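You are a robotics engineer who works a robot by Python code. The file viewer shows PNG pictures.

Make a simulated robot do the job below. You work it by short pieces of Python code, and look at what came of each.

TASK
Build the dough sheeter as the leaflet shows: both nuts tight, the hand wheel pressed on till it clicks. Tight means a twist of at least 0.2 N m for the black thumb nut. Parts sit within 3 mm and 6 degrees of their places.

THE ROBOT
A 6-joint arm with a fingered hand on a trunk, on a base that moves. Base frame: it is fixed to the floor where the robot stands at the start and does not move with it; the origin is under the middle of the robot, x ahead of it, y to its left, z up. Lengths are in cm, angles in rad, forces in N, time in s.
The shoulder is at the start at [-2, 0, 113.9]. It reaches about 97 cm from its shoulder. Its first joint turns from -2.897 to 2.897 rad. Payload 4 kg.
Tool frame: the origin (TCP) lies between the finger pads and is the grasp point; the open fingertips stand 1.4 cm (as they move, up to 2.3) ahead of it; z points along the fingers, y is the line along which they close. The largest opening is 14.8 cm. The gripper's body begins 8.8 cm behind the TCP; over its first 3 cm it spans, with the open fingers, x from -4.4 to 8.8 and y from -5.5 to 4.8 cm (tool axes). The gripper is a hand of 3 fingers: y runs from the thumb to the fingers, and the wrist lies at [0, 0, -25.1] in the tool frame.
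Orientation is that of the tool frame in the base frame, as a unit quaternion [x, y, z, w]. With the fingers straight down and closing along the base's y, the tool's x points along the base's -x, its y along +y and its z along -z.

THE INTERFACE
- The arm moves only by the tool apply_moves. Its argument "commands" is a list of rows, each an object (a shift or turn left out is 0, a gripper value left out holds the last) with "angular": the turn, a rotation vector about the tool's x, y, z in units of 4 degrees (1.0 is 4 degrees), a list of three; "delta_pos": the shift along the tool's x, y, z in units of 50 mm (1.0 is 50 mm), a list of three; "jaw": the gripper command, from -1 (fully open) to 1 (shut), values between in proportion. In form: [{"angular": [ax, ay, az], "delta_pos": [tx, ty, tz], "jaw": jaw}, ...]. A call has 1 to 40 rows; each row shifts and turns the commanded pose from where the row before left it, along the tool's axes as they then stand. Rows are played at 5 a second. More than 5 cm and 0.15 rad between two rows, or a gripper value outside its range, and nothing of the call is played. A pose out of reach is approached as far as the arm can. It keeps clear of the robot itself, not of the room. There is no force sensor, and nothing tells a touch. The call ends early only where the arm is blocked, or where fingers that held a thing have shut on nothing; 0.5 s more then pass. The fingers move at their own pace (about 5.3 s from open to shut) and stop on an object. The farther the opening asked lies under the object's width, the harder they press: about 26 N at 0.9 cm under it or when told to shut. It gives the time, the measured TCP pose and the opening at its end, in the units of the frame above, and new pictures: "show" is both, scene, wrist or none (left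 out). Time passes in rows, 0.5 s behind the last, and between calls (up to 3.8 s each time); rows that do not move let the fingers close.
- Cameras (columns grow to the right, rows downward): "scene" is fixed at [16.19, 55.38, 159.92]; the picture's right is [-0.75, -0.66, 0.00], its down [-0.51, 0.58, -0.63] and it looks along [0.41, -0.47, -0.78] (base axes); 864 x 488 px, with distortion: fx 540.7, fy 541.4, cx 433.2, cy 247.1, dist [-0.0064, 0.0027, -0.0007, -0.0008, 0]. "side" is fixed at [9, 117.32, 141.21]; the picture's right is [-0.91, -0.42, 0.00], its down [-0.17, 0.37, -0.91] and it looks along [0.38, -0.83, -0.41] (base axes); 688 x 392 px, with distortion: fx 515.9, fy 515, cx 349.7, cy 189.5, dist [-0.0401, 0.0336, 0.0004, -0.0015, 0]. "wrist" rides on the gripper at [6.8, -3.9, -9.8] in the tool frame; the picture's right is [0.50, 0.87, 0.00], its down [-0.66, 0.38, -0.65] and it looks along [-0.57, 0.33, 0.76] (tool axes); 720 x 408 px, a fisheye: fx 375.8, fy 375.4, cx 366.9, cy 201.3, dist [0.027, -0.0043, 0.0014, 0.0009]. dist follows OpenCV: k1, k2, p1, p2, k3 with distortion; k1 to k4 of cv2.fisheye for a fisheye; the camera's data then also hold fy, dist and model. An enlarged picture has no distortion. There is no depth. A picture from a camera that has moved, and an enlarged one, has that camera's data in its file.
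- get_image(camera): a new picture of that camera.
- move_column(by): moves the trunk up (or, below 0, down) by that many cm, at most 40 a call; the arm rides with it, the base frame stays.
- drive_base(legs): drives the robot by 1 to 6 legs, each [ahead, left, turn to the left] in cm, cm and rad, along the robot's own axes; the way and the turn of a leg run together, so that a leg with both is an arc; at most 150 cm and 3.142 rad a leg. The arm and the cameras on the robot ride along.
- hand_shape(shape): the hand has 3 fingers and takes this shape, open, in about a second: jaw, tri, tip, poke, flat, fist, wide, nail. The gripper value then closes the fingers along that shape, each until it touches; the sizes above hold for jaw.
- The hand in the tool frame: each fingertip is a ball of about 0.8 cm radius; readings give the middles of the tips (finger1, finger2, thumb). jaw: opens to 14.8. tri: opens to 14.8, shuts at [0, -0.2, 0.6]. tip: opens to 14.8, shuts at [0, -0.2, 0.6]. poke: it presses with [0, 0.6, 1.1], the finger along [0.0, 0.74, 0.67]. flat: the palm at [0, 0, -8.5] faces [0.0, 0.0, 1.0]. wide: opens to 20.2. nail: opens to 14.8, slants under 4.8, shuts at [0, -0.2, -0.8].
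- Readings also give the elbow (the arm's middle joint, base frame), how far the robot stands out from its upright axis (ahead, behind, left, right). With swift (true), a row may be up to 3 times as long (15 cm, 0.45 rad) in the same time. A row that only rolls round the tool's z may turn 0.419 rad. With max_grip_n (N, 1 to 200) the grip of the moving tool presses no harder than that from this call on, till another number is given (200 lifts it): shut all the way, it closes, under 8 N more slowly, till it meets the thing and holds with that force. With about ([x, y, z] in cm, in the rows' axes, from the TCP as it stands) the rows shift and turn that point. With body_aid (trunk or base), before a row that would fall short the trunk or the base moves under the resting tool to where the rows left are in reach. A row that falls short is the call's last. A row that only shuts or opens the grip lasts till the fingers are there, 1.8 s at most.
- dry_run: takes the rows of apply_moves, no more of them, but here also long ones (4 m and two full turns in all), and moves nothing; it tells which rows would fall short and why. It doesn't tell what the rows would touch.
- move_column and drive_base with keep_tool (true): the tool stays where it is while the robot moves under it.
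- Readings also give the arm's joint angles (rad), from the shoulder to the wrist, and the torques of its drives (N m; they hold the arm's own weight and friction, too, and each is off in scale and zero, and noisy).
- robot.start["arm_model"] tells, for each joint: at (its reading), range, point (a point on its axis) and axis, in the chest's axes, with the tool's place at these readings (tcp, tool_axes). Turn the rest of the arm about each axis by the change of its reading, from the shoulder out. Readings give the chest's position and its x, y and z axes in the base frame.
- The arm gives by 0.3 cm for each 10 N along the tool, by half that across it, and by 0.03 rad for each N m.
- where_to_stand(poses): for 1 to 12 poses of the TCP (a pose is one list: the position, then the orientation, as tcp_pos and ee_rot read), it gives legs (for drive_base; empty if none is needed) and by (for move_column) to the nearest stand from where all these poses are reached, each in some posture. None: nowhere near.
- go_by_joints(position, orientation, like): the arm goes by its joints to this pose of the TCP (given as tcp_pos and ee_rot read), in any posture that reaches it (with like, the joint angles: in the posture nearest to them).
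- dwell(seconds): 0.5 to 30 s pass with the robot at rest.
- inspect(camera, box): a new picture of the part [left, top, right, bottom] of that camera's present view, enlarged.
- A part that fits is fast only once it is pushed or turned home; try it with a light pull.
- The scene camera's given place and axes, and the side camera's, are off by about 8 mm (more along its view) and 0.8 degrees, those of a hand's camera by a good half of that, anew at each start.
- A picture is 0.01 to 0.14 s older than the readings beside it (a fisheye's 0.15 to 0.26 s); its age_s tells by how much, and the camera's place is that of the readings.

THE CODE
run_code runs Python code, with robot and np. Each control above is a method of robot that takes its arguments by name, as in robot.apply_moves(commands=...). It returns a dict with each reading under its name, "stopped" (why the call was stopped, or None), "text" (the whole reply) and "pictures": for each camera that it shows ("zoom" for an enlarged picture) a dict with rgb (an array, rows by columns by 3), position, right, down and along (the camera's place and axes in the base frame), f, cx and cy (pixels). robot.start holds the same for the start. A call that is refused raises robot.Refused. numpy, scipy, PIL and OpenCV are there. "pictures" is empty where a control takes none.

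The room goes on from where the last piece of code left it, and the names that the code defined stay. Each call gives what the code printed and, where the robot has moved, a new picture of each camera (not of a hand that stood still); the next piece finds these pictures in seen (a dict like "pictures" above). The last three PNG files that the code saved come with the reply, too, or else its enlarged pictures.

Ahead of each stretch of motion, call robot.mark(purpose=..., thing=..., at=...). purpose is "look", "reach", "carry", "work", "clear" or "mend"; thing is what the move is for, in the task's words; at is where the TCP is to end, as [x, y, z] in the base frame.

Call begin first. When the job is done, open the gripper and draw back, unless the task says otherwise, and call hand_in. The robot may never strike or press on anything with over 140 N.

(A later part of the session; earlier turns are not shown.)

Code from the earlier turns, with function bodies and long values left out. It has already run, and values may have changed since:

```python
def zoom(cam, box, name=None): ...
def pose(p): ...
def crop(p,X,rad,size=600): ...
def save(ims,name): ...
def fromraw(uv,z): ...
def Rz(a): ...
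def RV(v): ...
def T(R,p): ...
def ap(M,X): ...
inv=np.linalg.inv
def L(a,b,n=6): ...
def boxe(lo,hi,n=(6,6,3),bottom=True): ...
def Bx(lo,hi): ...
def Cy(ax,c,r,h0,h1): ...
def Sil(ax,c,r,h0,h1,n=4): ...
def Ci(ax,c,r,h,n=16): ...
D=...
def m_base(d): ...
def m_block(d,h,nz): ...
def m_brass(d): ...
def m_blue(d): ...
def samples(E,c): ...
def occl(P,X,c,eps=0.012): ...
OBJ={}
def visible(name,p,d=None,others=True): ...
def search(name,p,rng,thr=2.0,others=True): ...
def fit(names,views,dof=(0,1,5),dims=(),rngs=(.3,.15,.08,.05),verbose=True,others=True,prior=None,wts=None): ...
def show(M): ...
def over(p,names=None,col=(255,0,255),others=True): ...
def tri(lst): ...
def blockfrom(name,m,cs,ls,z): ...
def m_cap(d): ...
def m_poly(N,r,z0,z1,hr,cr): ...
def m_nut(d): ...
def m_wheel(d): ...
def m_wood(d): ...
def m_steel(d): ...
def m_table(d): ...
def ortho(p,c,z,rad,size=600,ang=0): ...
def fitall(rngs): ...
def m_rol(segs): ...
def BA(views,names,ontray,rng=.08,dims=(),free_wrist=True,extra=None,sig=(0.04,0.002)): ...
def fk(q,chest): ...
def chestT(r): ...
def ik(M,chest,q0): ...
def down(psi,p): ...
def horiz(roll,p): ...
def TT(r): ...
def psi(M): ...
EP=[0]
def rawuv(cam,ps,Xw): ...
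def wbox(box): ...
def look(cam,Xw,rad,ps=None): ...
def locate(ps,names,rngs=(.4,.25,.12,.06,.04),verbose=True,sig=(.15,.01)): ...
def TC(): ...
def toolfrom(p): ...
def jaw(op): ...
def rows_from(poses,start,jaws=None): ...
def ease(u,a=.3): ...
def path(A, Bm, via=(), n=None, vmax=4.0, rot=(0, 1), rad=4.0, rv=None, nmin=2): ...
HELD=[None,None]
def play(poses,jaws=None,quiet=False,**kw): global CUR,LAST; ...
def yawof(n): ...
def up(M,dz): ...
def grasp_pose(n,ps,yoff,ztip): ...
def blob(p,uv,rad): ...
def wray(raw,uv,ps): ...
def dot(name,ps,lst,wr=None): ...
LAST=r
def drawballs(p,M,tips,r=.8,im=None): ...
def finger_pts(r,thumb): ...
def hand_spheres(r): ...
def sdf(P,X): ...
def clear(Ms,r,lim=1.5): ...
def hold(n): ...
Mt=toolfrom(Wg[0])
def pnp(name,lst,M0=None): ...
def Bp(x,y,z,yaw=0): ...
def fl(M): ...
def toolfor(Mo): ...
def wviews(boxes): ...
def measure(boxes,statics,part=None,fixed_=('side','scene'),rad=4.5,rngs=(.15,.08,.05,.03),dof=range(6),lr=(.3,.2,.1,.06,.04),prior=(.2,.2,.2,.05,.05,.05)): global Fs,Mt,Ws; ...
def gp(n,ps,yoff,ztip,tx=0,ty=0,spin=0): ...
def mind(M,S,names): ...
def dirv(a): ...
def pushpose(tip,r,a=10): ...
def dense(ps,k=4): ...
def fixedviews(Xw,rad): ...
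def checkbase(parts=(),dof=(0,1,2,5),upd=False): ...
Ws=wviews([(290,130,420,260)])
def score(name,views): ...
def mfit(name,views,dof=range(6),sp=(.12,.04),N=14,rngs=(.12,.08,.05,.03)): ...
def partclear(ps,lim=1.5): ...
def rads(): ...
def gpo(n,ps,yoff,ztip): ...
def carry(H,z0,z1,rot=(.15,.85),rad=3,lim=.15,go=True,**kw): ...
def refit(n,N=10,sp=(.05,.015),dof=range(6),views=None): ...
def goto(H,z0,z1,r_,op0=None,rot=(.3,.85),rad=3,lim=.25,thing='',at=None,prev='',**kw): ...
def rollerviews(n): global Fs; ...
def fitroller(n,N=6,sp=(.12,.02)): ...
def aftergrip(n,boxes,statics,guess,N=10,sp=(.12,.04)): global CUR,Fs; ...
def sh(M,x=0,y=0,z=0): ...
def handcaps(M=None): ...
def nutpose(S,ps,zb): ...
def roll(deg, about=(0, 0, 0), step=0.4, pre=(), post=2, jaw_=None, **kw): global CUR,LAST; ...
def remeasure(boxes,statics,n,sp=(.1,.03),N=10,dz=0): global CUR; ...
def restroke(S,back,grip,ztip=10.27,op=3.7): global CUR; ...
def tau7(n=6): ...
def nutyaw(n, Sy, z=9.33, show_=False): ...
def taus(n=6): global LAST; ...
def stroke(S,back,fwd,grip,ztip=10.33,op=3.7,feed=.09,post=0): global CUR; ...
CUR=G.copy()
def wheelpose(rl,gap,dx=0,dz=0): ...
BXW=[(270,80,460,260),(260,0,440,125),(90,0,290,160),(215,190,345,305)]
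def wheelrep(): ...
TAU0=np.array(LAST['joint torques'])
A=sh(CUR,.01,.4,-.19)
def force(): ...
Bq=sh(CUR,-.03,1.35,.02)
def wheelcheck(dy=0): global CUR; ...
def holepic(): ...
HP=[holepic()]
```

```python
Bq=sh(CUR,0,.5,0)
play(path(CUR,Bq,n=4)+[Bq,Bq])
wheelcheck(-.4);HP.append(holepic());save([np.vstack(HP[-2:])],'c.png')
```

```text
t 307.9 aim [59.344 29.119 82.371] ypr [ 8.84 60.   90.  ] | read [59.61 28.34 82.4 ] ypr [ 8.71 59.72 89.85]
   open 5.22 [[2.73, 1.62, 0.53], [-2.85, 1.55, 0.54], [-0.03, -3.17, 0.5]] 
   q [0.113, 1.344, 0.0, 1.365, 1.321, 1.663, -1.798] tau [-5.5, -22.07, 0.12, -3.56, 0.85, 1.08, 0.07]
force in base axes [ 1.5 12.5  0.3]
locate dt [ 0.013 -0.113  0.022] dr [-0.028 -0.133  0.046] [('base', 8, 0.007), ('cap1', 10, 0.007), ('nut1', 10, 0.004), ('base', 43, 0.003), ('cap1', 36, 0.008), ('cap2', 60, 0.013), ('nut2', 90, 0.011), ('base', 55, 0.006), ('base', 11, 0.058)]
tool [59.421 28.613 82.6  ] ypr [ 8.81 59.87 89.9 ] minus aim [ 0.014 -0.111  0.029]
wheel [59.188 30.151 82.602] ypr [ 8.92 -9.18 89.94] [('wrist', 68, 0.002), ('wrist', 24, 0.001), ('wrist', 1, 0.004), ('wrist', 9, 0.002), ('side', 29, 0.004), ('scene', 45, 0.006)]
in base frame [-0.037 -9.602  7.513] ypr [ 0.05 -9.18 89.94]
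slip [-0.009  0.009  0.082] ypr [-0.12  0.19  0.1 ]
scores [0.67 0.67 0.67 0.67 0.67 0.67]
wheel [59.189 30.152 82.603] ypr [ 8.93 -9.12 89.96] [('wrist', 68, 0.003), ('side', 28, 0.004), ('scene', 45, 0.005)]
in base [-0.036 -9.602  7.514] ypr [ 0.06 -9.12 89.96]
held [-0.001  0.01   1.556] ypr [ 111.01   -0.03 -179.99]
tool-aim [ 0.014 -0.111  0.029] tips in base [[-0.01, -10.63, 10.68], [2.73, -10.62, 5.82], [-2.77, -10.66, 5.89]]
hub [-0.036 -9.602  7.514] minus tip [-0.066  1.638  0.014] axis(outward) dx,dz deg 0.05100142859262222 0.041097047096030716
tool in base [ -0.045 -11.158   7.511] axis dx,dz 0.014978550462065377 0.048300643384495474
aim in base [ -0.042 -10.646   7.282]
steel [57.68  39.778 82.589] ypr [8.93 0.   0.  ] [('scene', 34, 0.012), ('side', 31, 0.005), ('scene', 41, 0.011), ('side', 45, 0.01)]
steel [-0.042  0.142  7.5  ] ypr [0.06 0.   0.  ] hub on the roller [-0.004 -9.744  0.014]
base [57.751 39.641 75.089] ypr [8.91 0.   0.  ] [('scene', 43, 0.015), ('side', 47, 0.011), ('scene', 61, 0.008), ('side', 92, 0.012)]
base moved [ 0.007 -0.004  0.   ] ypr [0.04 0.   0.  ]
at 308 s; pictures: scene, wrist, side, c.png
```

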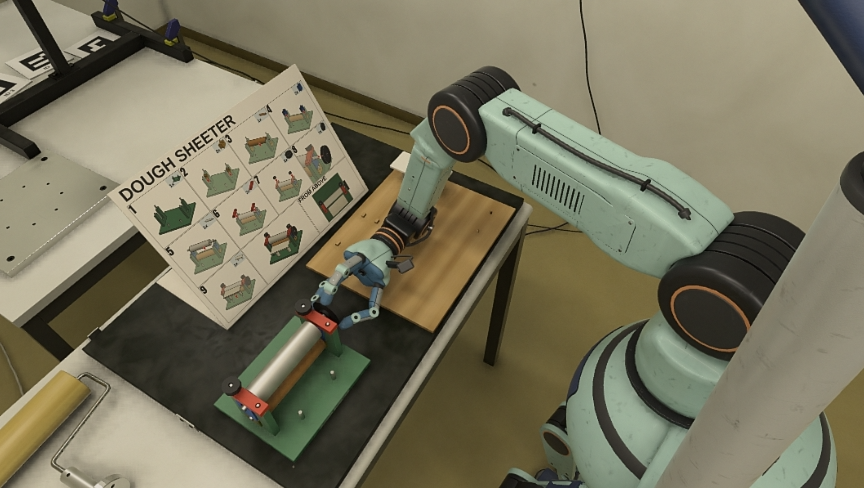

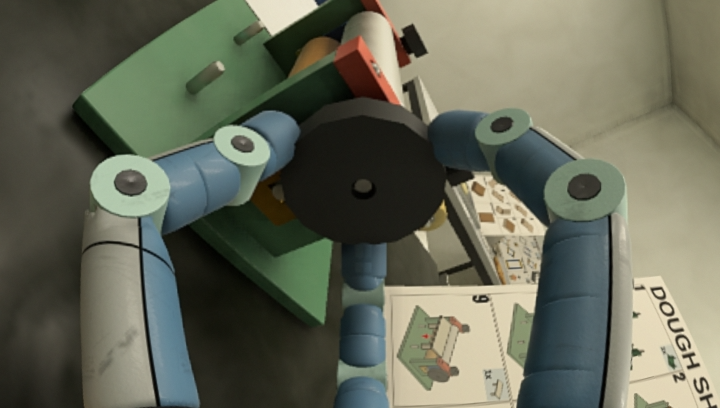

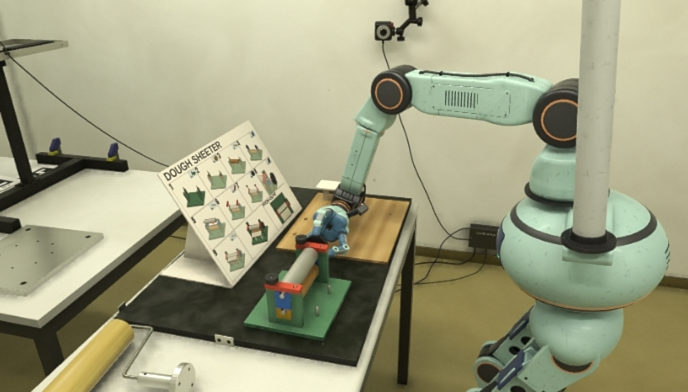

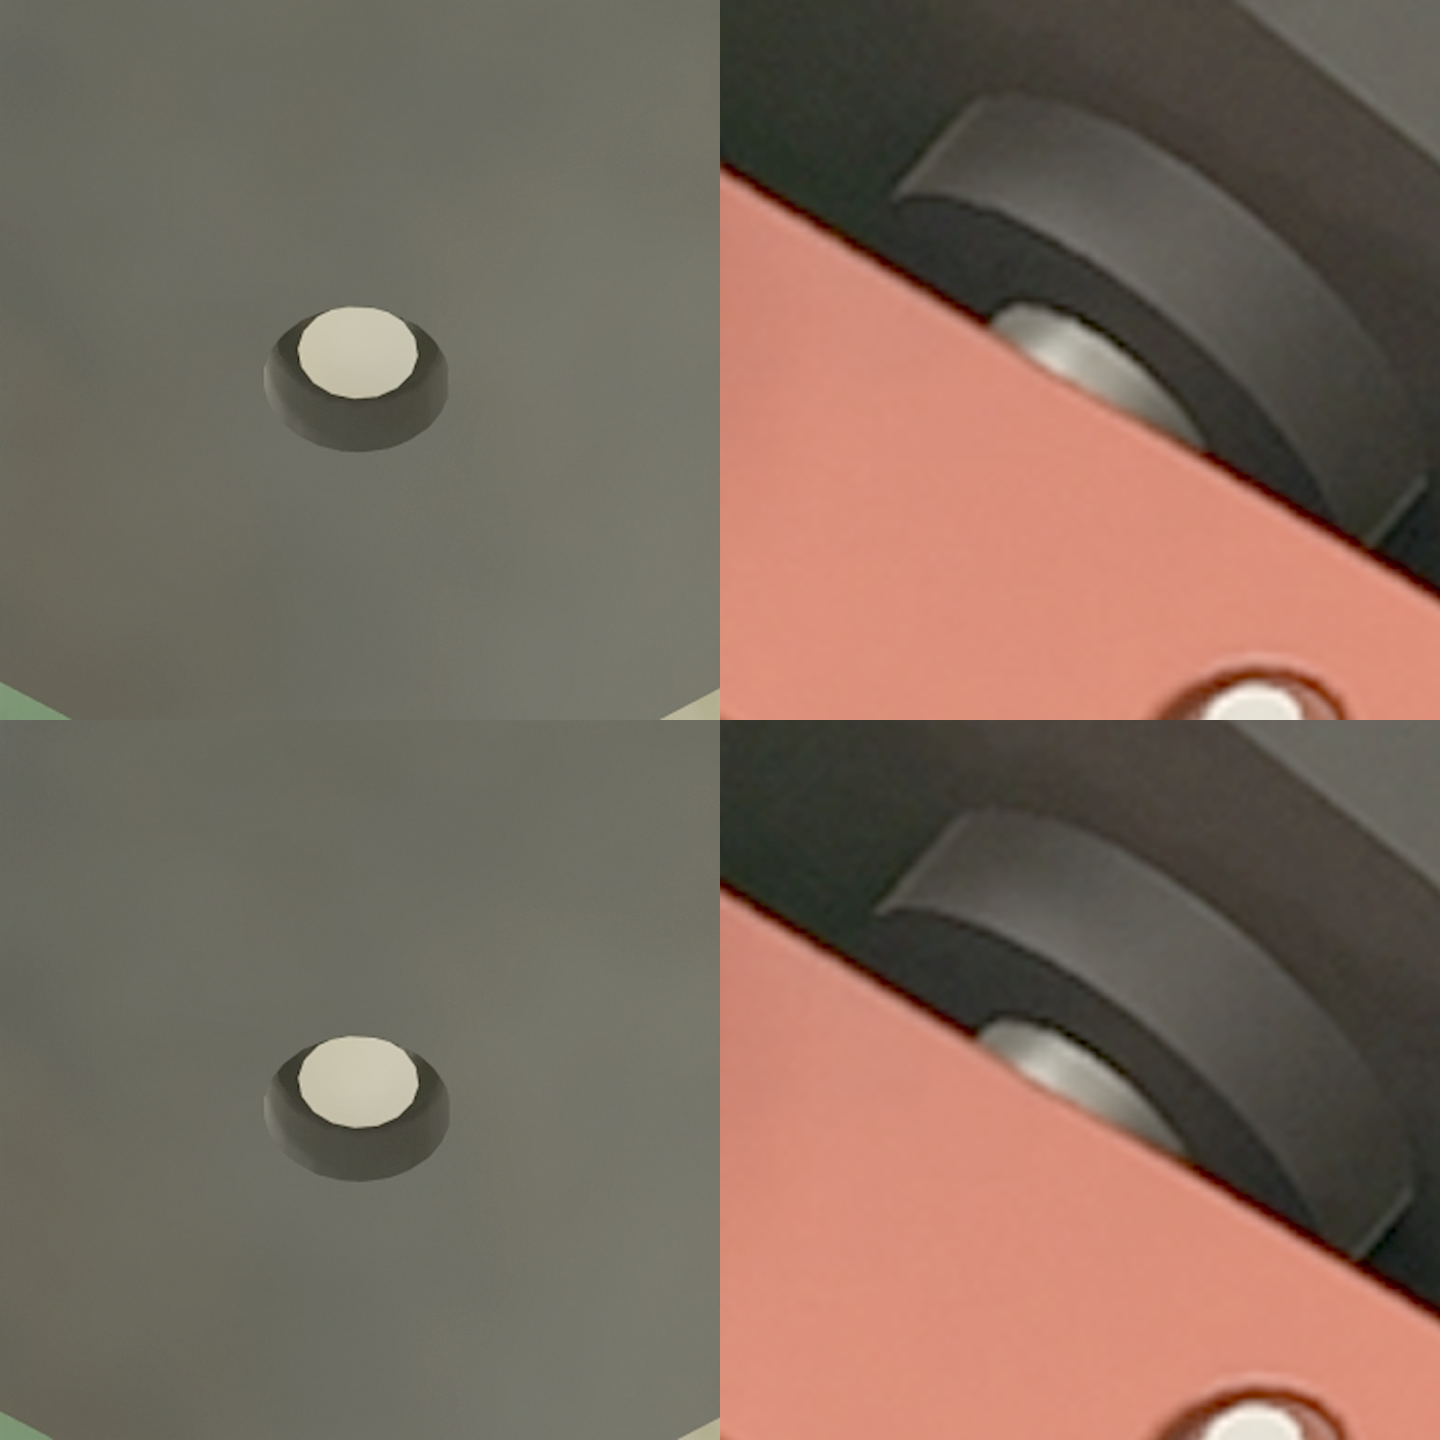

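```python
Bq=sh(CUR,0,.55,0)
play(path(CUR,Bq,n=3)+[Bq,Bq],1,max_grip_n=200)
wheelcheck(-.9);HP.append(holepic());save([np.vstack(HP[-2:])],'c.png')
```

```text
t 309.0 aim [59.26  29.663 82.371] ypr [ 8.84 60.   90.  ] | read [59.57 28.42 82.57] ypr [ 8.53 59.9  89.86]
   open 5.27 [[2.73, 1.62, 0.53], [-2.85, 1.55, 0.54], [-0.03, -3.17, 0.5]] 
   q [0.112, 1.342, 0.0, 1.37, 1.325, 1.66, -1.799] tau [-10.36, -22.07, -0.18, -3.06, 0.85, 1.3, 0.07]
force in base axes [ 1.5 21.5  1.2]
locate dt [-0.017 -0.068  0.035] dr [-0.061 -0.141 -0.117] [('base', 8, 0.005), ('cap1', 9, 0.006), ('nut1', 9, 0.013), ('base', 43, 0.005), ('cap1', 34, 0.008), ('cap2', 60, 0.014), ('nut2', 89, 0.011), ('base', 54, 0.004), ('base', 11, 0.028)]
tool [59.414 28.691 82.607] ypr [ 8.58 59.87 89.84] minus aim [ 0.015 -0.083  0.036]
wheel [59.235 30.157 82.596] ypr [ 9.02 -9.12 89.84] [('wrist', 71, 0.004), ('wrist', 24, 0.003), ('wrist', 3, 0.005), ('wrist', 10, 0.003), ('side', 27, 0.004), ('scene', 48, 0.007)]
in base frame [ 0.011 -9.604  7.507] ypr [ 0.15 -9.12 89.84]
slip [ 0.035 -0.019  0.08 ] ypr [-0.    0.24 -0.05]
scores [0.68 0.68 0.68 0.68 0.68 0.68]
wheel [59.237 30.16  82.598] ypr [ 9.08 -9.05 89.84] [('wrist', 71, 0.004), ('side', 26, 0.003), ('scene', 49, 0.005)]
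in base [ 0.013 -9.601  7.509] ypr [ 0.2  -9.05 89.84]
held [-0.031  0.038  1.479] ypr [111.08  -0.33 179.98]
tool-aim [ 0.015 -0.083  0.036] tips in base [[-0.01, -10.55, 10.69], [2.73, -10.55, 5.83], [-2.77, -10.58, 5.9]]
hub [ 0.013 -9.601  7.509] minus tip [-0.017  1.639  0.009] axis(outward) dx,dz deg 0.17710138235729772 0.15750276051035464
tool in base [ -0.04  -11.08    7.518] axis dx,dz -0.14831512678418035 0.08218178948455804
aim in base [ -0.042 -10.096   7.282]
steel [57.697 39.791 82.589] ypr [9.09 0.   0.  ] [('scene', 33, 0.011), ('side', 31, 0.007), ('scene', 40, 0.01), ('side', 45, 0.009)]
steel [-0.023  0.152  7.5  ] ypr [0.22 0.   0.  ] hub on the roller [-0.001 -9.753  0.009]
base [57.751 39.641 75.089] ypr [8.91 0.   0.  ] [('scene', 43, 0.013), ('side', 46, 0.012), ('scene', 61, 0.008), ('side', 93, 0.013)]
base moved [ 0.008 -0.004  0.   ] ypr [0.04 0.   0.  ]
at 309 s; pictures: scene, wrist, side, c.png
```

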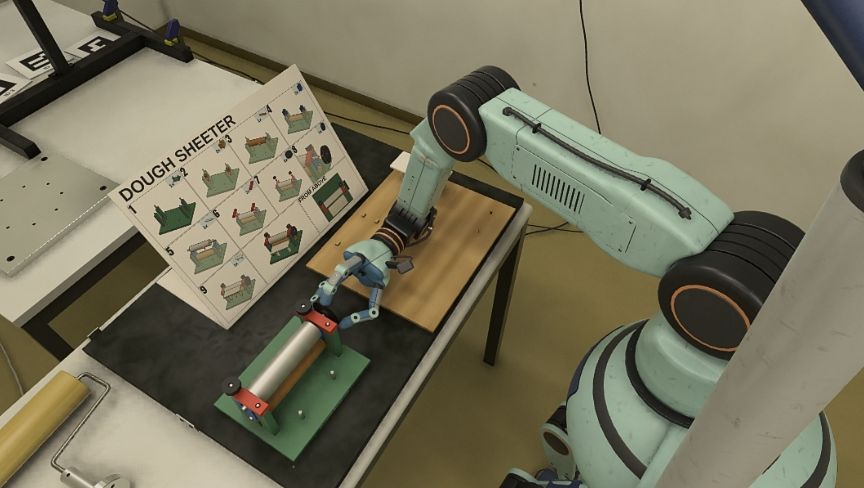

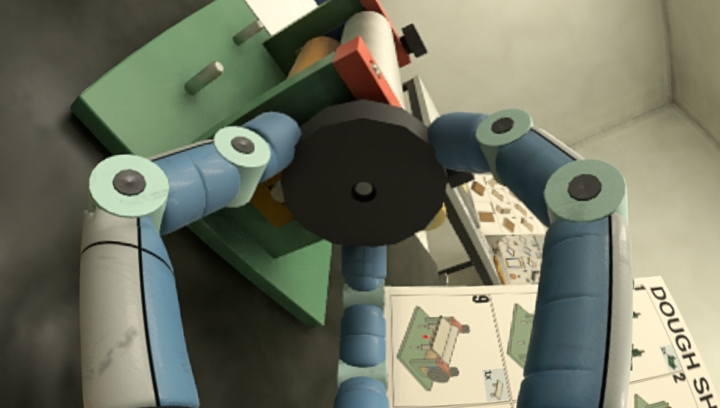

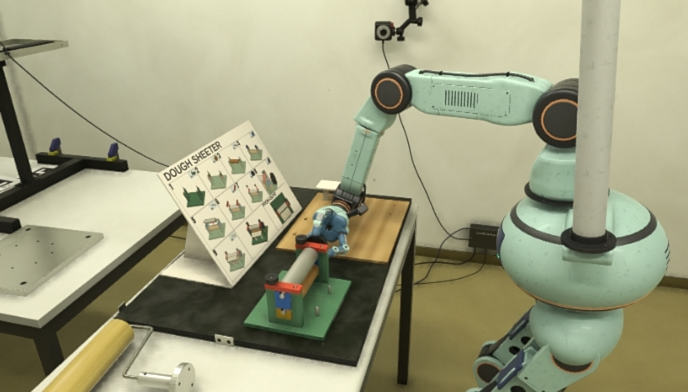

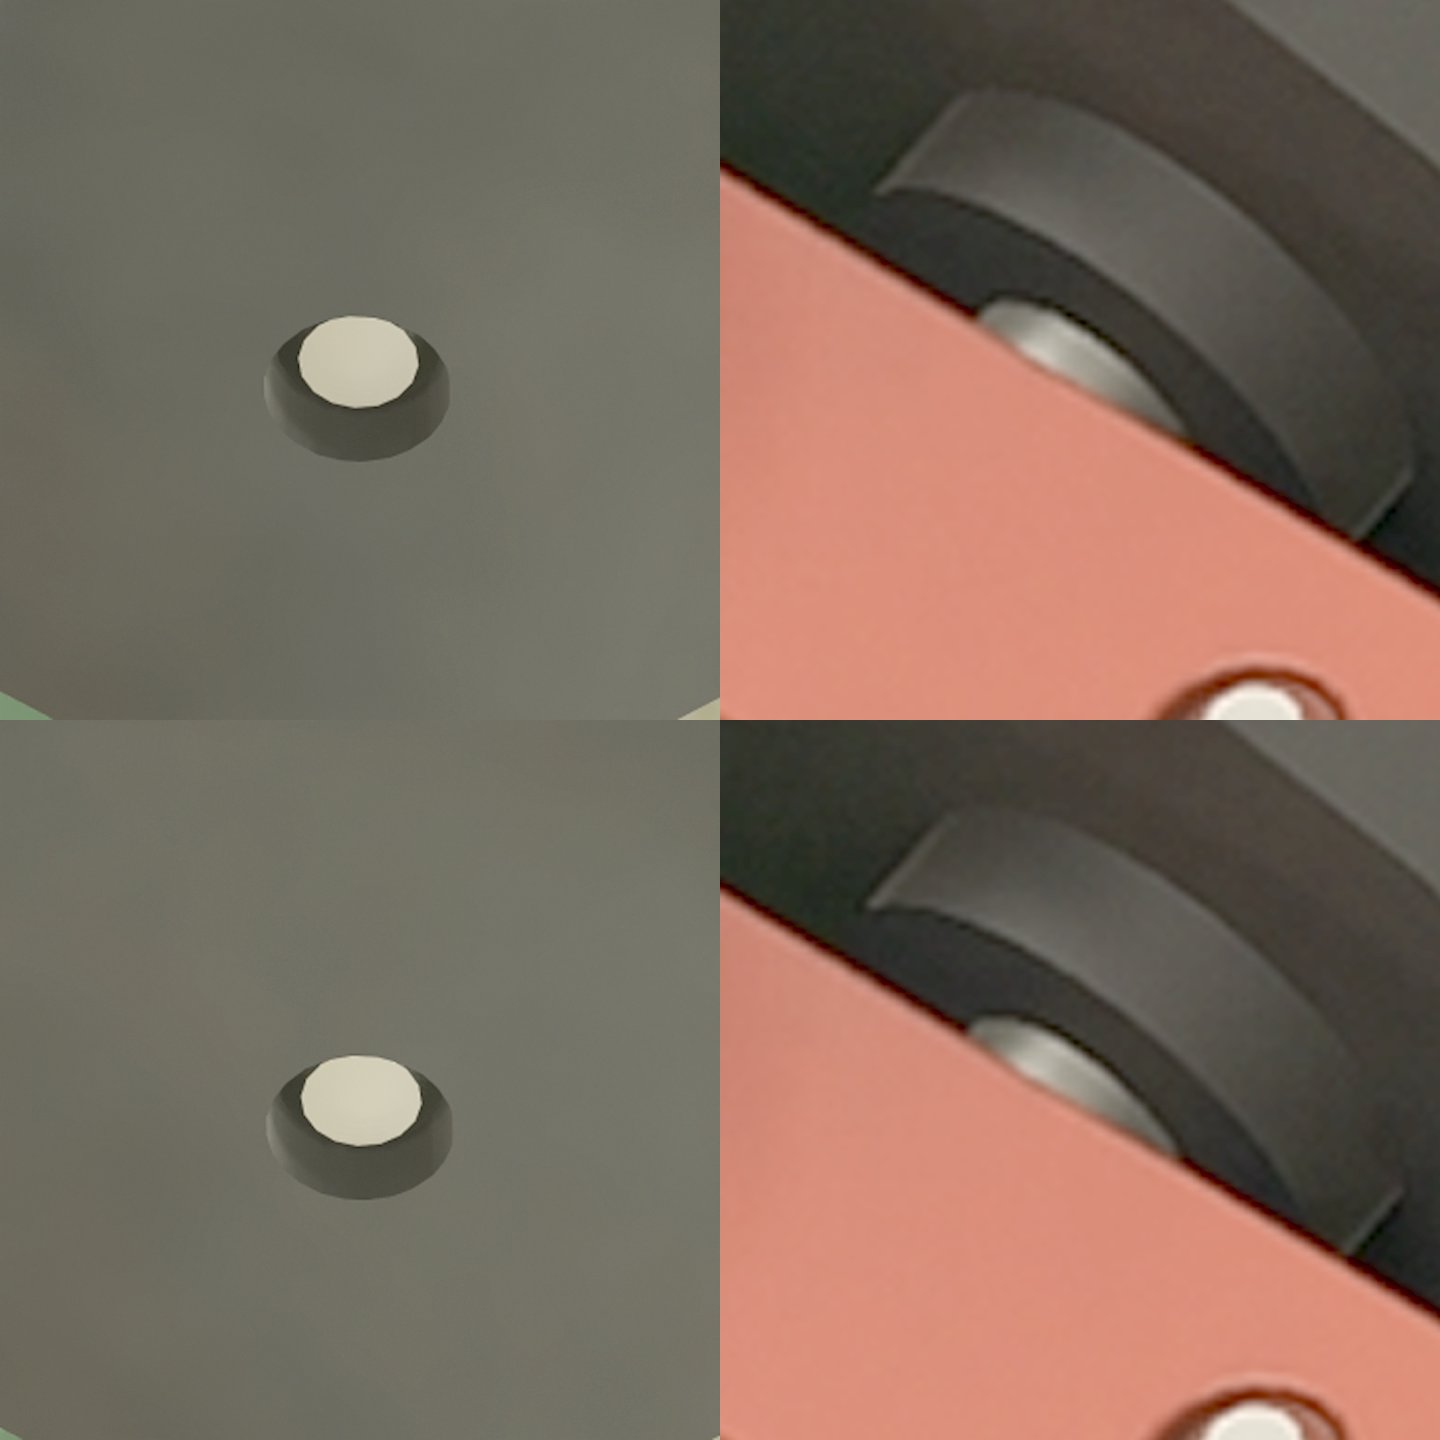

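```python
Bq=sh(CUR,0,-1.72,0)
robot.mark(purpose='work',thing='hand wheel',at=fl(Bq))
play(path(CUR,Bq,n=6)+[Bq,Bq])
wheelcheck(.2);HP.append(holepic());save([np.vstack(HP[-2:])],'c.png')
```

```text
t 310.7 aim [59.525 27.963 82.371] ypr [ 8.84 60.   90.  ] | read [59.63 28.11 82.44] ypr [ 8.69 59.89 90.14]
   open 5.22 [[2.73, 1.62, 0.53], [-2.89, 1.67, 0.47], [-0.03, -3.17, 0.5]] 
   q [0.122, 1.347, 0.0, 1.361, 1.316, 1.669, -1.794] tau [3.46, -22.84, 0.02, -4.03, 0.17, 1.03, 0.03]
force in base axes [-1.  -4.7 -0.5]
locate dt [-0.037  0.118  0.011] dr [-0.019 -0.043 -0.053] [('base', 5, 0.005), ('cap1', 8, 0.008), ('nut1', 7, 0.004), ('base', 43, 0.004), ('cap1', 38, 0.009), ('cap2', 60, 0.013), ('nut2', 89, 0.01), ('base', 58, 0.005), ('base', 9, 0.033)]
tool [59.47  28.273 82.583] ypr [ 8.75 59.96 89.95] minus aim [-0.024  0.112  0.011]
wheel [59.28  29.905 82.597] ypr [ 8.98 -9.21 89.82] [('wrist', 69, 0.004), ('wrist', 23, 0.002), ('wrist', 4, 0.006), ('wrist', 9, 0.001), ('side', 29, 0.005), ('scene', 54, 0.006)]
in base frame [ 0.016 -9.86   7.507] ypr [ 0.1  -9.21 89.82]
slip [ 0.017  0.02  -0.162] ypr [ 0.25 -0.15 -0.1 ]
scores [0.67 0.67 0.67 0.67 0.67 0.67]
wheel [59.282 29.908 82.597] ypr [ 9.03 -9.26 89.84] [('wrist', 69, 0.005), ('side', 29, 0.006), ('scene', 54, 0.005)]
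in base [ 0.018 -9.858  7.508] ypr [ 0.15 -9.26 89.84]
held [-0.019  0.063  1.644] ypr [110.78  -0.23 179.91]
tool-aim [-0.024  0.112  0.011] tips in base [[-0.01, -10.97, 10.67], [2.84, -11.04, 5.83], [-2.78, -11.0, 5.88]]
hub [ 0.018 -9.858  7.508] minus tip [-0.012  1.382  0.008] axis(outward) dx,dz deg 0.12578936919968764 0.15501425411913197
tool in base [ -0.048 -11.502   7.493] axis dx,dz -0.08386576340920208 0.025847595329579066
aim in base [ -0.042 -11.816   7.282]
steel [57.709 39.859 82.589] ypr [9. 0. 0.] [('scene', 27, 0.018), ('side', 31, 0.007), ('scene', 34, 0.012), ('side', 39, 0.009)]
steel [-0.     0.218  7.5  ] ypr [0.12 0.   0.  ] hub on the roller [ -0.003 -10.075   0.008]
base [57.751 39.642 75.089] ypr [8.91 0.   0.  ] [('scene', 43, 0.014), ('side', 46, 0.011), ('scene', 61, 0.01), ('side', 93, 0.012)]
base moved [ 0.008 -0.004  0.   ] ypr [0.03 0.   0.  ]
at 311 s; pictures: scene, wrist, side, c.png
```

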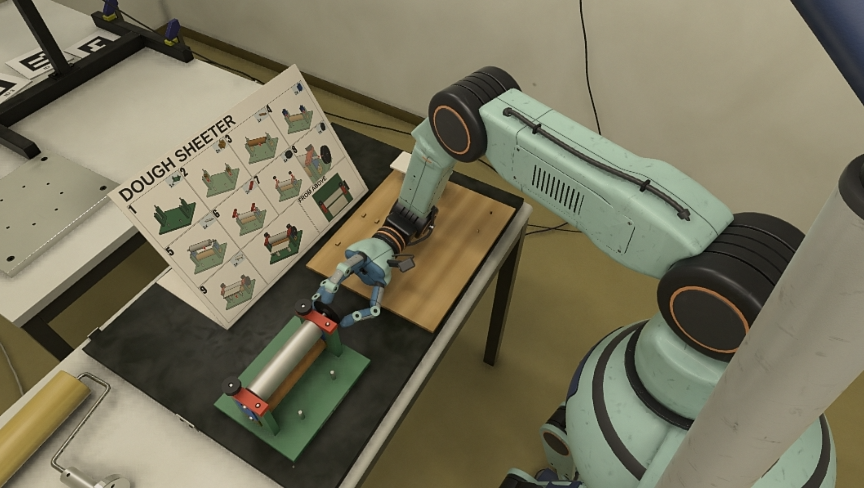

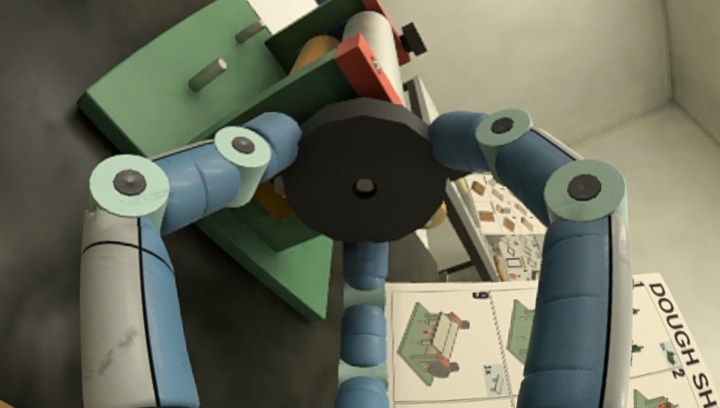

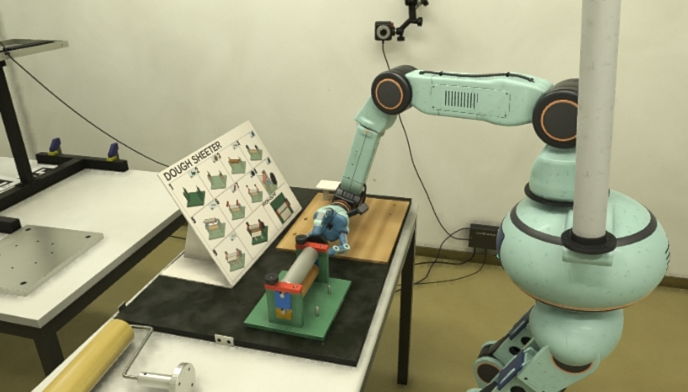

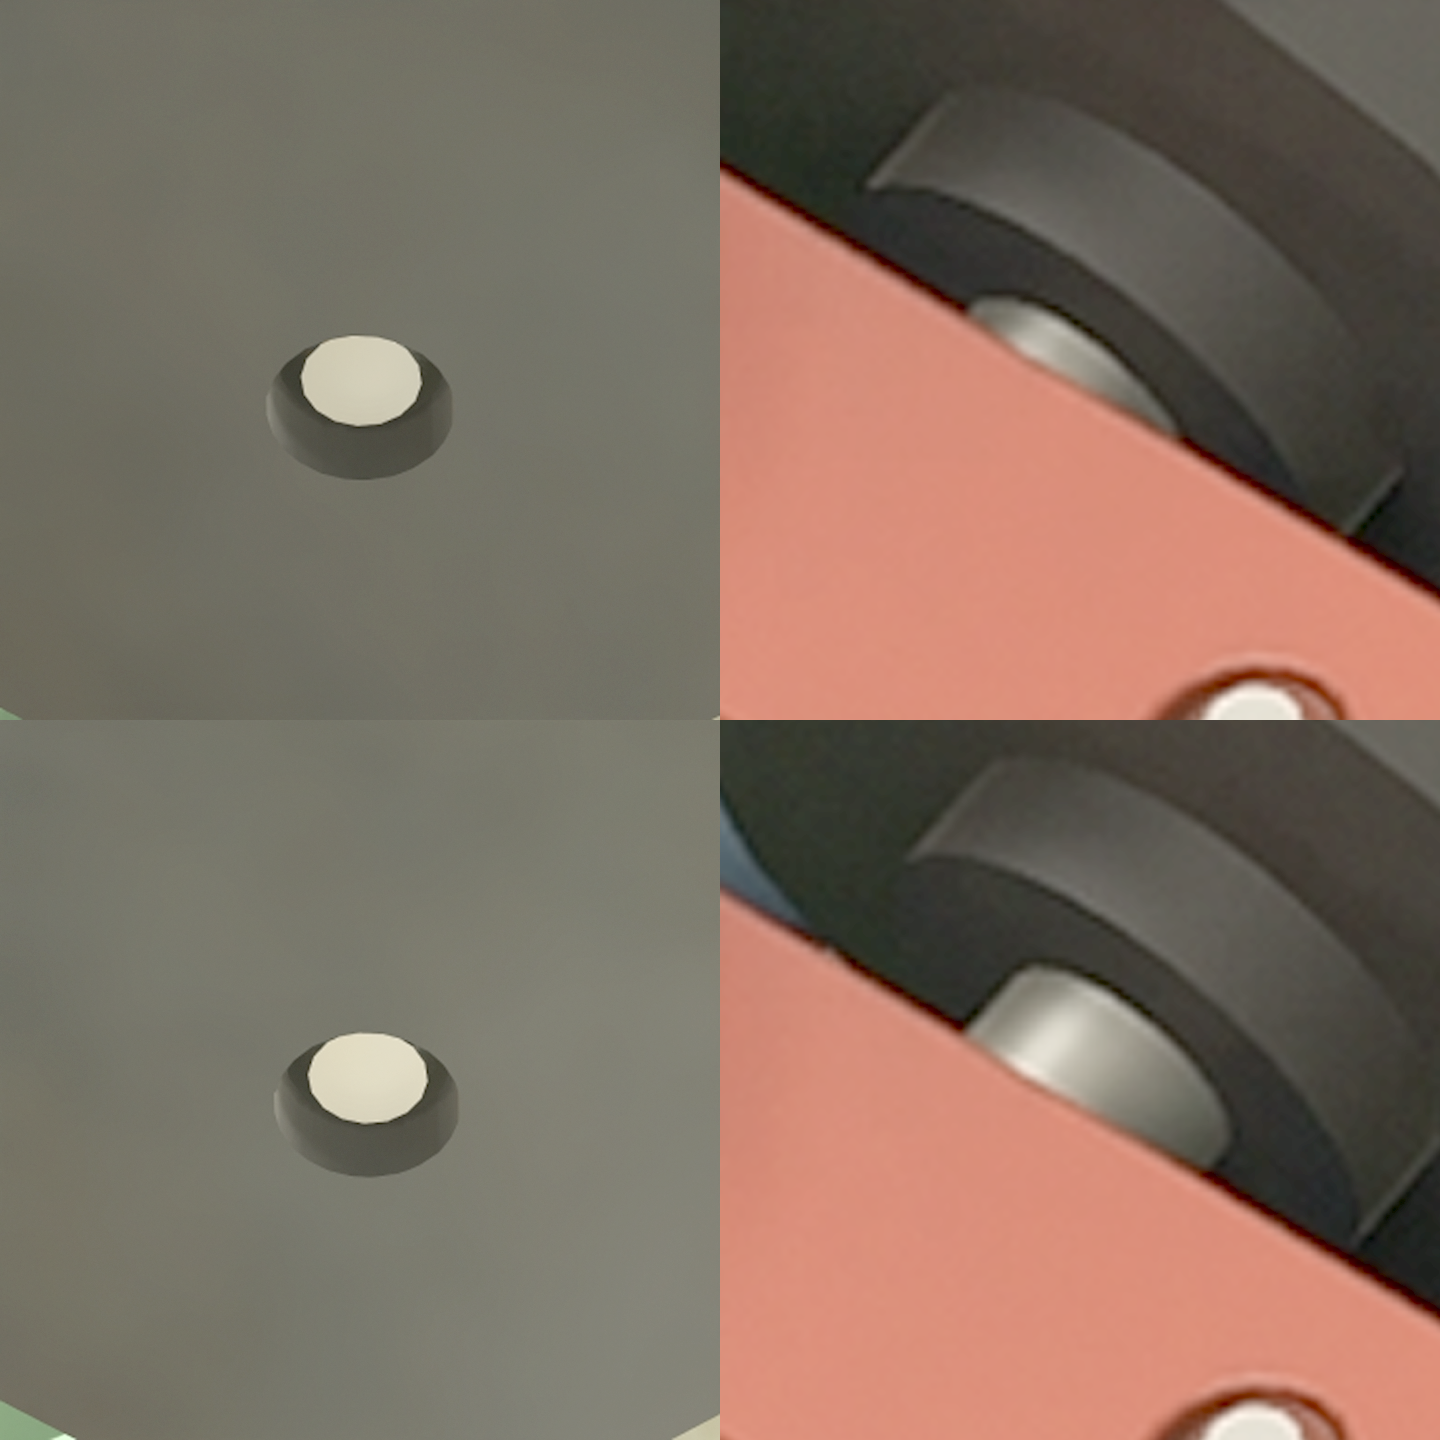

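```python
OBJ['steel'][1]=Bp(-.03,0,7.5,.15)
for r_ in (7.9,8.2):
    c=finger_pts(r_,False);d=np.diff(c,axis=0);print(c.round(2).tolist(),np.degrees(np.arctan2(d[:,0],d[:,1])))
print(show(OBJ['table'][1]),show(OBJ['leaflet'][1]),OBJ['leaflet'][0](D)[0])
pt=yawof('table')+90
G=grasp_pose('table',pt,-3.98,4.85);H=up(G,1.6);print(psi(G))
print(ap(inv(OBJ['table'][1])@G,[[6.9,3.98,.6],[-6.9,3.98,.6]]))
print(clear(G,8.2,6))
for r_ in (10.9,):
    tips=ap(H,[[r_*.866,r_*.5,-1.2],[-r_*.866,r_*.5,-1.2],[0,-r_,-1.2]]);print(tips,sdf(OBJ['leaflet'][0](D)[0],ap(inv(OBJ['leaflet'][1]),tips)))
N0=sh(CUR,0,.45,0);WH=OBJ['wheel'][1].copy();OBJ['wheel'][1]=sh(WH,0,.13,0)
ps=path(up(N0,.2),H,via=[sh(N0,0,-4.5,.4)[:3,3],[68,2,92],[*H[:2,3],H[2,3]+5]],rot=(.14,.8),rad=4)
C0=CUR;CUR=up(N0,.2);dn=dense(ps);CUR=C0
print(len(ps),clear(dn[:24],4.4,3),clear(dn[12:],8.2,4))
q=LAST['joint angles'];S=hand_spheres(8.2)
for p in ps:
    q,e=ik(p,chestT(LAST),q);print(np.round(q,2),p[:3,3].round(1),ap(p,[0,0,-25.1]).round(1),(ap(p,S[:,:3])[:,2]-S[:,3]).min().round(1),clear(p,8.2,4))
```

```text
[[3.6, -9.05], [6.67, -4.92], [7.68, -1.66], [7.9, 0.6]] [36.626 17.199  5.542]
[[3.6, -9.05], [6.53, -4.81], [7.72, -1.62], [8.2, 0.6]] [34.631 20.554 12.107]
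[72.593 -9.203 74.726] ypr [-79.88   0.     0.  ] [77.531 20.05  74.3  ] ypr [  7.73 -59.48   0.  ] [('box', array([ -0.3, -22. ,  -1. ]), array([30.494, 22.   ,  0.1  ]))]
[ 73.293 -13.121  80.176] ypr [10.12  0.    0.  ]
[[-0.   -6.9   4.85]
 [-0.    6.9   4.85]]
{'table': (0.02, 'f1')}
[[ 63.043  -9.415  82.976]
 [ 81.627  -6.097  82.976]
 [ 75.208 -23.851  82.976]] [20.818  5.884 24.05 ]
23 {'base': (1.42, 'f2'), 'blue2': (2.03, 'f2'), 'brass1': (2.23, 'f2'), 'cap1': (2.42, 'f1'), 'nut1': (1.84, 'f1'), 'wheel': (0.8, 'f2')} {'base': (3.96, 'th'), 'table': (0.81, 'f1')}
[ 0.12  1.34  0.    1.37  1.32  1.67 -1.79] [59.5 28.2 82.6] [63.3  3.4 82.6] 77.6 {'base': (2.72, 'th')}
[ 0.13  1.34  0.    1.36  1.31  1.67 -1.79] [59.6 27.5 82.6] [63.5  2.7 82.6] 77.6 {'base': (3.0, 'th')}
[ 0.15  1.35  0.    1.34  1.29  1.68 -1.78] [59.8 26.4 82.7] [63.6  1.6 82.7] 77.7 {'base': (3.66, 'th')}
[ 0.17  1.34  0.    1.33  1.26  1.69 -1.77] [60.1 24.9 82.9] [64.2  0.1 83.2] 77.9 {'table': (3.6, 'body')}
[ 0.2   1.31  0.    1.3   1.19  1.67 -1.77] [60.6 23.  83.4] [65.5 -1.5 85.3] 78.2 {'table': (3.15, 'body')}
[ 0.22  1.26  0.    1.27  1.08  1.64 -1.77] [61.3 20.8 84.2] [67.5 -3.1 88.8] 78.6 {}
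[ 0.24  1.21  0.    1.24  0.97  1.62 -1.77] [62.2 18.2 85.2] [69.4 -4.7 92.6] 79.3 {}
[ 0.26  1.16  0.    1.19  0.87  1.6  -1.77] [63.2 15.4 86.3] [71.1 -6.1 96.5] 80.3 {}
[ 0.27  1.12  0.    1.16  0.76  1.58 -1.78] [64.2 12.7 87.5] [ 72.5  -7.2 100.4] 81.5 {}
[ 0.28  1.07  0.    1.12  0.66  1.55 -1.8 ] [65.1 10.  88.6] [ 73.5  -8.  104. ] 82.8 {}
[ 0.29  1.03  0.    1.1   0.57  1.53 -1.83] [66.1  7.3 89.8] [ 74.3  -8.5 107.5] 84.2 {}
[ 0.29  0.99  0.    1.08  0.47  1.49 -1.86] [67.1  4.5 90.9] [ 74.7  -8.9 110.7] 85.7 {}
[ 0.3   0.96  0.    1.07  0.38  1.44 -1.91] [68.1  1.7 91.3] [ 74.8  -9.3 112.9] 86.7 {}
[ 0.3   0.95  0.    1.07  0.3   1.35 -1.96] [69.1 -1.2 90.9] [ 74.7  -9.6 113.9] 86.8 {}
[ 0.31  0.93  0.    1.09  0.22  1.24 -2.01] [70.1 -4.  89.9] [ 74.2  -9.8 114. ] 86.6 {}
[ 0.31  0.92  0.    1.13  0.14  1.11 -2.05] [71.1 -6.8 88.9] [ 73.5 -10.  113.7] 86.4 {}
[ 0.32  0.92  0.    1.16  0.08  1.   -2.09] [72.  -9.4 87.9] [ 72.8 -10.4 112.9] 86.1 {}
[ 0.34  0.95  0.    1.14  0.05  0.95 -2.11] [ 72.7 -11.4  86.7] [ 72.8 -11.5 111.8] 85.2 {}
[ 0.36  0.99  0.    1.09  0.05  0.95 -2.13] [ 73.2 -12.8  85.3] [ 73.2 -12.8 110.4] 83.9 {}
[ 0.36  1.03  0.    1.07  0.05  0.94 -2.13] [ 73.3 -13.1  83.8] [ 73.3 -13.1 108.9] 82.4 {'table': (2.68, 'f1')}
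[ 0.36  1.05  0.    1.06  0.05  0.93 -2.13] [ 73.3 -13.1  82.7] [ 73.3 -13.1 107.8] 81.3 {'table': (1.61, 'f1')}
[ 0.36  1.06  0.    1.06  0.05  0.92 -2.13] [ 73.3 -13.1  82. ] [ 73.3 -13.1 107.1] 80.6 {'table': (1.0, 'f1')}
[ 0.36  1.06  0.    1.05  0.05  0.92 -2.13] [ 73.3 -13.1  81.8] [ 73.3 -13.1 106.9] 80.4 {'table': (0.81, 'f1')}
at 311 s; pictures: none, as the robot has not moved
```

```python
HELD[0]=None
robot.mark(purpose='clear',thing='hand wheel',at=fl(sh(N0,0,-3.5,.4)))
play(path(CUR,N0,n=2)+[N0],[1,1,jaw(7.4)],quiet=True)
CUR=up(CUR,.1)
ps=path(CUR,H,via=[sh(N0,0,-3.5,.4)[:3,3],[67,4,92.5],[*H[:2,3],H[2,3]+5]],rot=(.1,.8),rad=4);dn=dense(ps)
c1=clear(dn[:24],4.4,3);c2=clear(dn[8:-16],8.2,5);print(len(ps),c1,c2);assert min(v[0] for v in c1.values())>.6 and c2.get('table',[9])[0]>3
robot.mark(purpose='reach',thing='white table',at=fl(G))
r=play(ps+[H,H],-1)
```

```text
22 {'base': (1.43, 'f2'), 'blue2': (2.03, 'f2'), 'brass1': (2.2, 'f2'), 'cap1': (2.35, 'f1'), 'nut1': (1.81, 'f1'), 'wheel': (0.73, 'f1')} {'base': (3.18, 'th'), 'wheel': (4.54, 'th'), 'table': (4.3, 'body')}
t 317.1 aim [ 73.293 -13.121  81.776] ypr [10.12  0.    0.  ] | read [ 73.2  -13.29  81.54] ypr [ 9.87 -0.12  0.1 ]
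   open 14.71 [[7.12, 4.11, 0.56], [-7.18, 4.13, 0.59], [-0.01, -8.18, 0.62]] 
   q [0.361, 1.065, 0.0, 1.054, 0.056, 0.913, -2.135] tau [1.45, -25.42, -0.04, -7.14, 0.04, -0.17, 0.01]
at 317 s; pictures: scene, wrist, side
```

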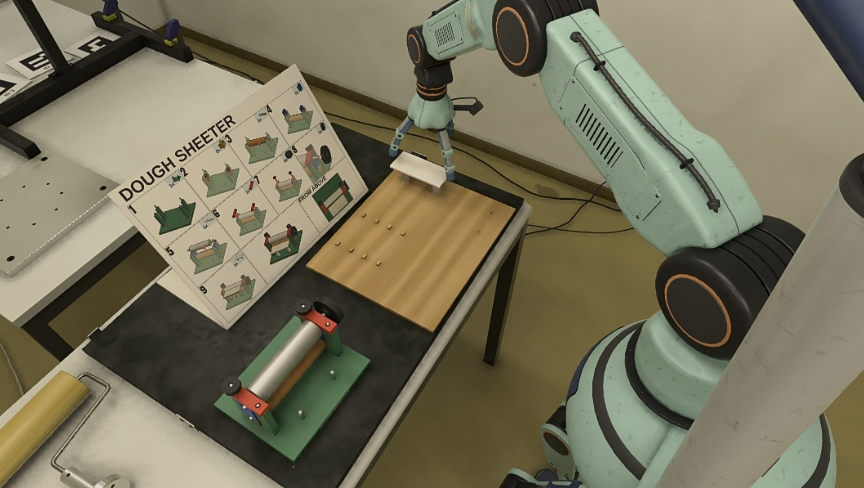

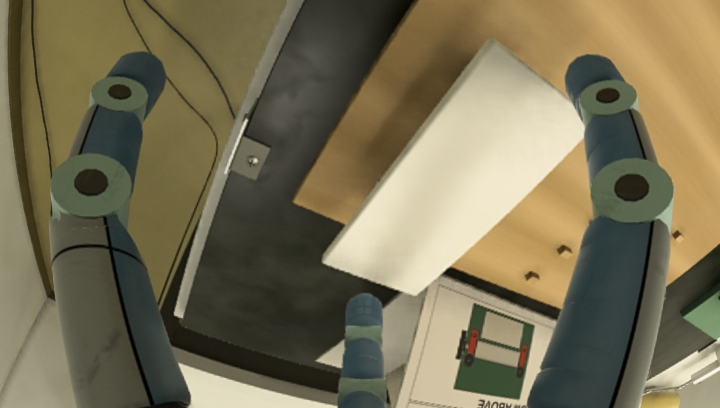

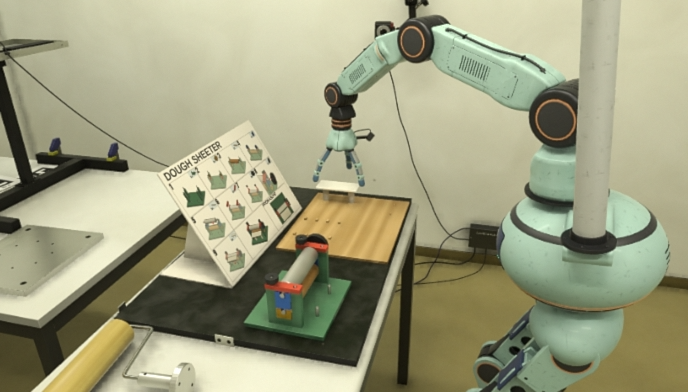

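```python
BXT=[(400,20,620,220),(305,150,500,330)]
Xt=ap(OBJ['table'][1],[0,0,4]);Fs0=fixedviews(Xt,9)
for p in Fs0: p['caps']=handcaps()
fit('table',Fs0,(0,1,5),rngs=(.15,.08,.05))
measure(BXT,['table'])
print(ap(inv(OBJ['table'][1])@Mt,LAST['fingertips']))
save([over(Ws[0]),over(Ws[1])]+[over(crop(p,Xt,9,720)) for p in Fs0[1:]],'a.png')
```

```text
table [72.561 -9.228 74.726] ypr [-79.9   0.    0. ] [('scene', 95, 0.005), ('side', 119, 0.02)]
locate dt [-0.32   0.482 -0.077] dr [-1.768 -0.566 -0.438] [('table', 23, 0.001), ('table', 25, 0.002)]
tool [ 73.106 -12.989  81.614] ypr [ 9.69 -0.25 -1.84] minus aim [-0.187  0.132 -0.162]
[[-0.342 -7.21   6.165]
 [-0.26   7.09   6.197]
 [11.994 -0.169  6.531]]
at 317 s; pictures: none, as the robot has not moved
```

View /workdir/runs/start0/a.png

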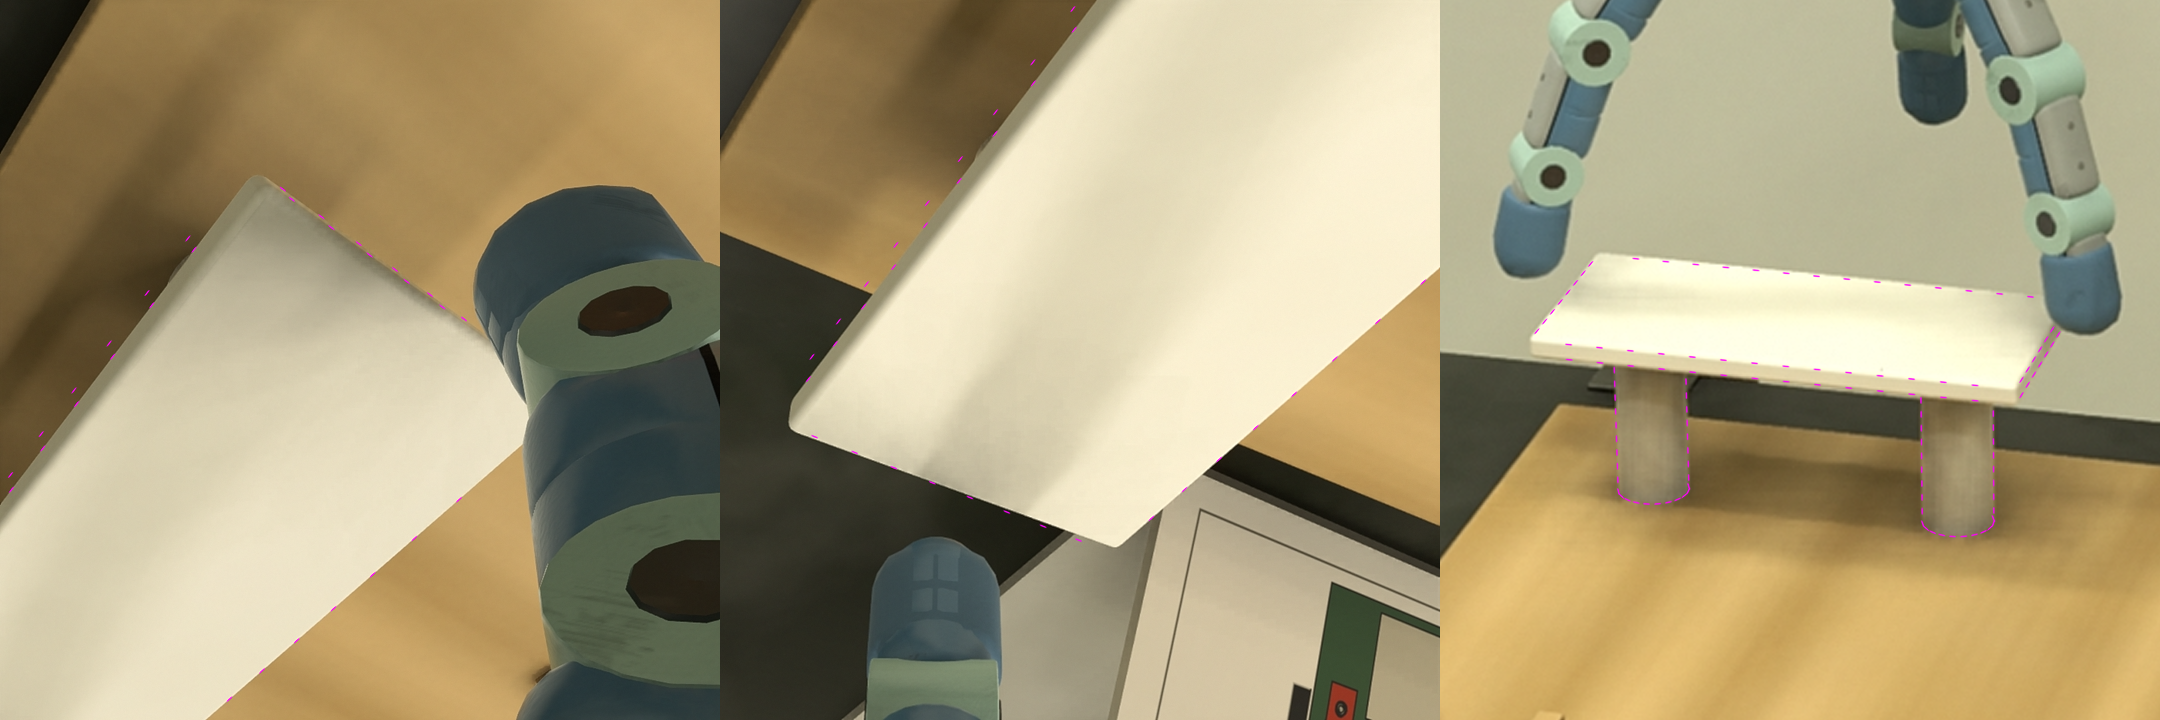

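```python
r=robot.hand_shape(shape='wide');LAST=r;EP[0]+=1;print(r['text'])
def loc2(boxes,names,starts,sig=(.4,.002),lr=(.2,.1,.06,.04)):
    global Ws,Mt
    Ws=wviews(boxes);C=CUR@TC();best=None
    for d in starts:
        for p in Ws: p['pose']=(C[:3,:3],C[:3,3]+d)
        locate(Ws,names,lr,verbose=False,sig=sig);s=np.mean([score(n,Ws) for n in names])
        if best is None or s>best[0]: best=(s,Ws[0]['pose'])
    for p in Ws: p['pose']=best[1]
    Mt=toolfrom(Ws[0]);print('score',round(best[0],2),'tool',psi(Mt),'minus aim',Mt[:3,3]-CUR[:3,3])
rng=np.random.default_rng(0)
loc2(BXT,['table'],np.array([-.2,0,-.25])+rng.normal(0,.12,(8,3)))
print(ap(inv(OBJ['table'][1])@Mt,LAST['fingertips']))
Fs0=fixedviews(Xt,12)
save([over(Ws[0]),over(Ws[1])]+[over(crop(p,Xt+[0,0,3],12,720)) for p in Fs0[1:]],'c.png')
```

```text
clock: 318.0
tcp_pos: [73.2, -13.29, 81.57]
ee_rot: [-0.086, 0.996, 0.001, 0.001]
opening: 20.11
shape: wide
fingertips: [[9.42, 5.52, -1.07], [-9.53, 5.52, -1.15], [0.0, -10.98, -1.39]]
joint angles: [0.361, 1.065, 0.0, 1.054, 0.056, 0.913, -2.135]
joint torques: [1.39, -25.21, -0.23, -7.66, 0.06, -0.05, 0.0]
elbow: [45.73, -2.22, 125.12]
trunk travel left (down, up): [-28.7, 3.0]
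robot x, y, heading: [13.69, 10.07, -0.001]
stands out: [69.2, 26.8, 33.6, 35.2]
chest position: [8.83, 9.87, 114.27]
chest axes: [[0.9931, 0.0, -0.1175], [0.0, 1.0, 0.0], [0.1175, 0.0, 0.9931]]
score 0.75 tool [ 73.115 -13.246  81.613] ypr [9.84 0.01 0.12] minus aim [-0.177 -0.125 -0.162]
[[-1.507 -9.553  7.971]
 [-1.422  9.397  8.048]
 [15.036 -0.207  8.254]]
at 318 s; pictures: scene, wrist, side
```

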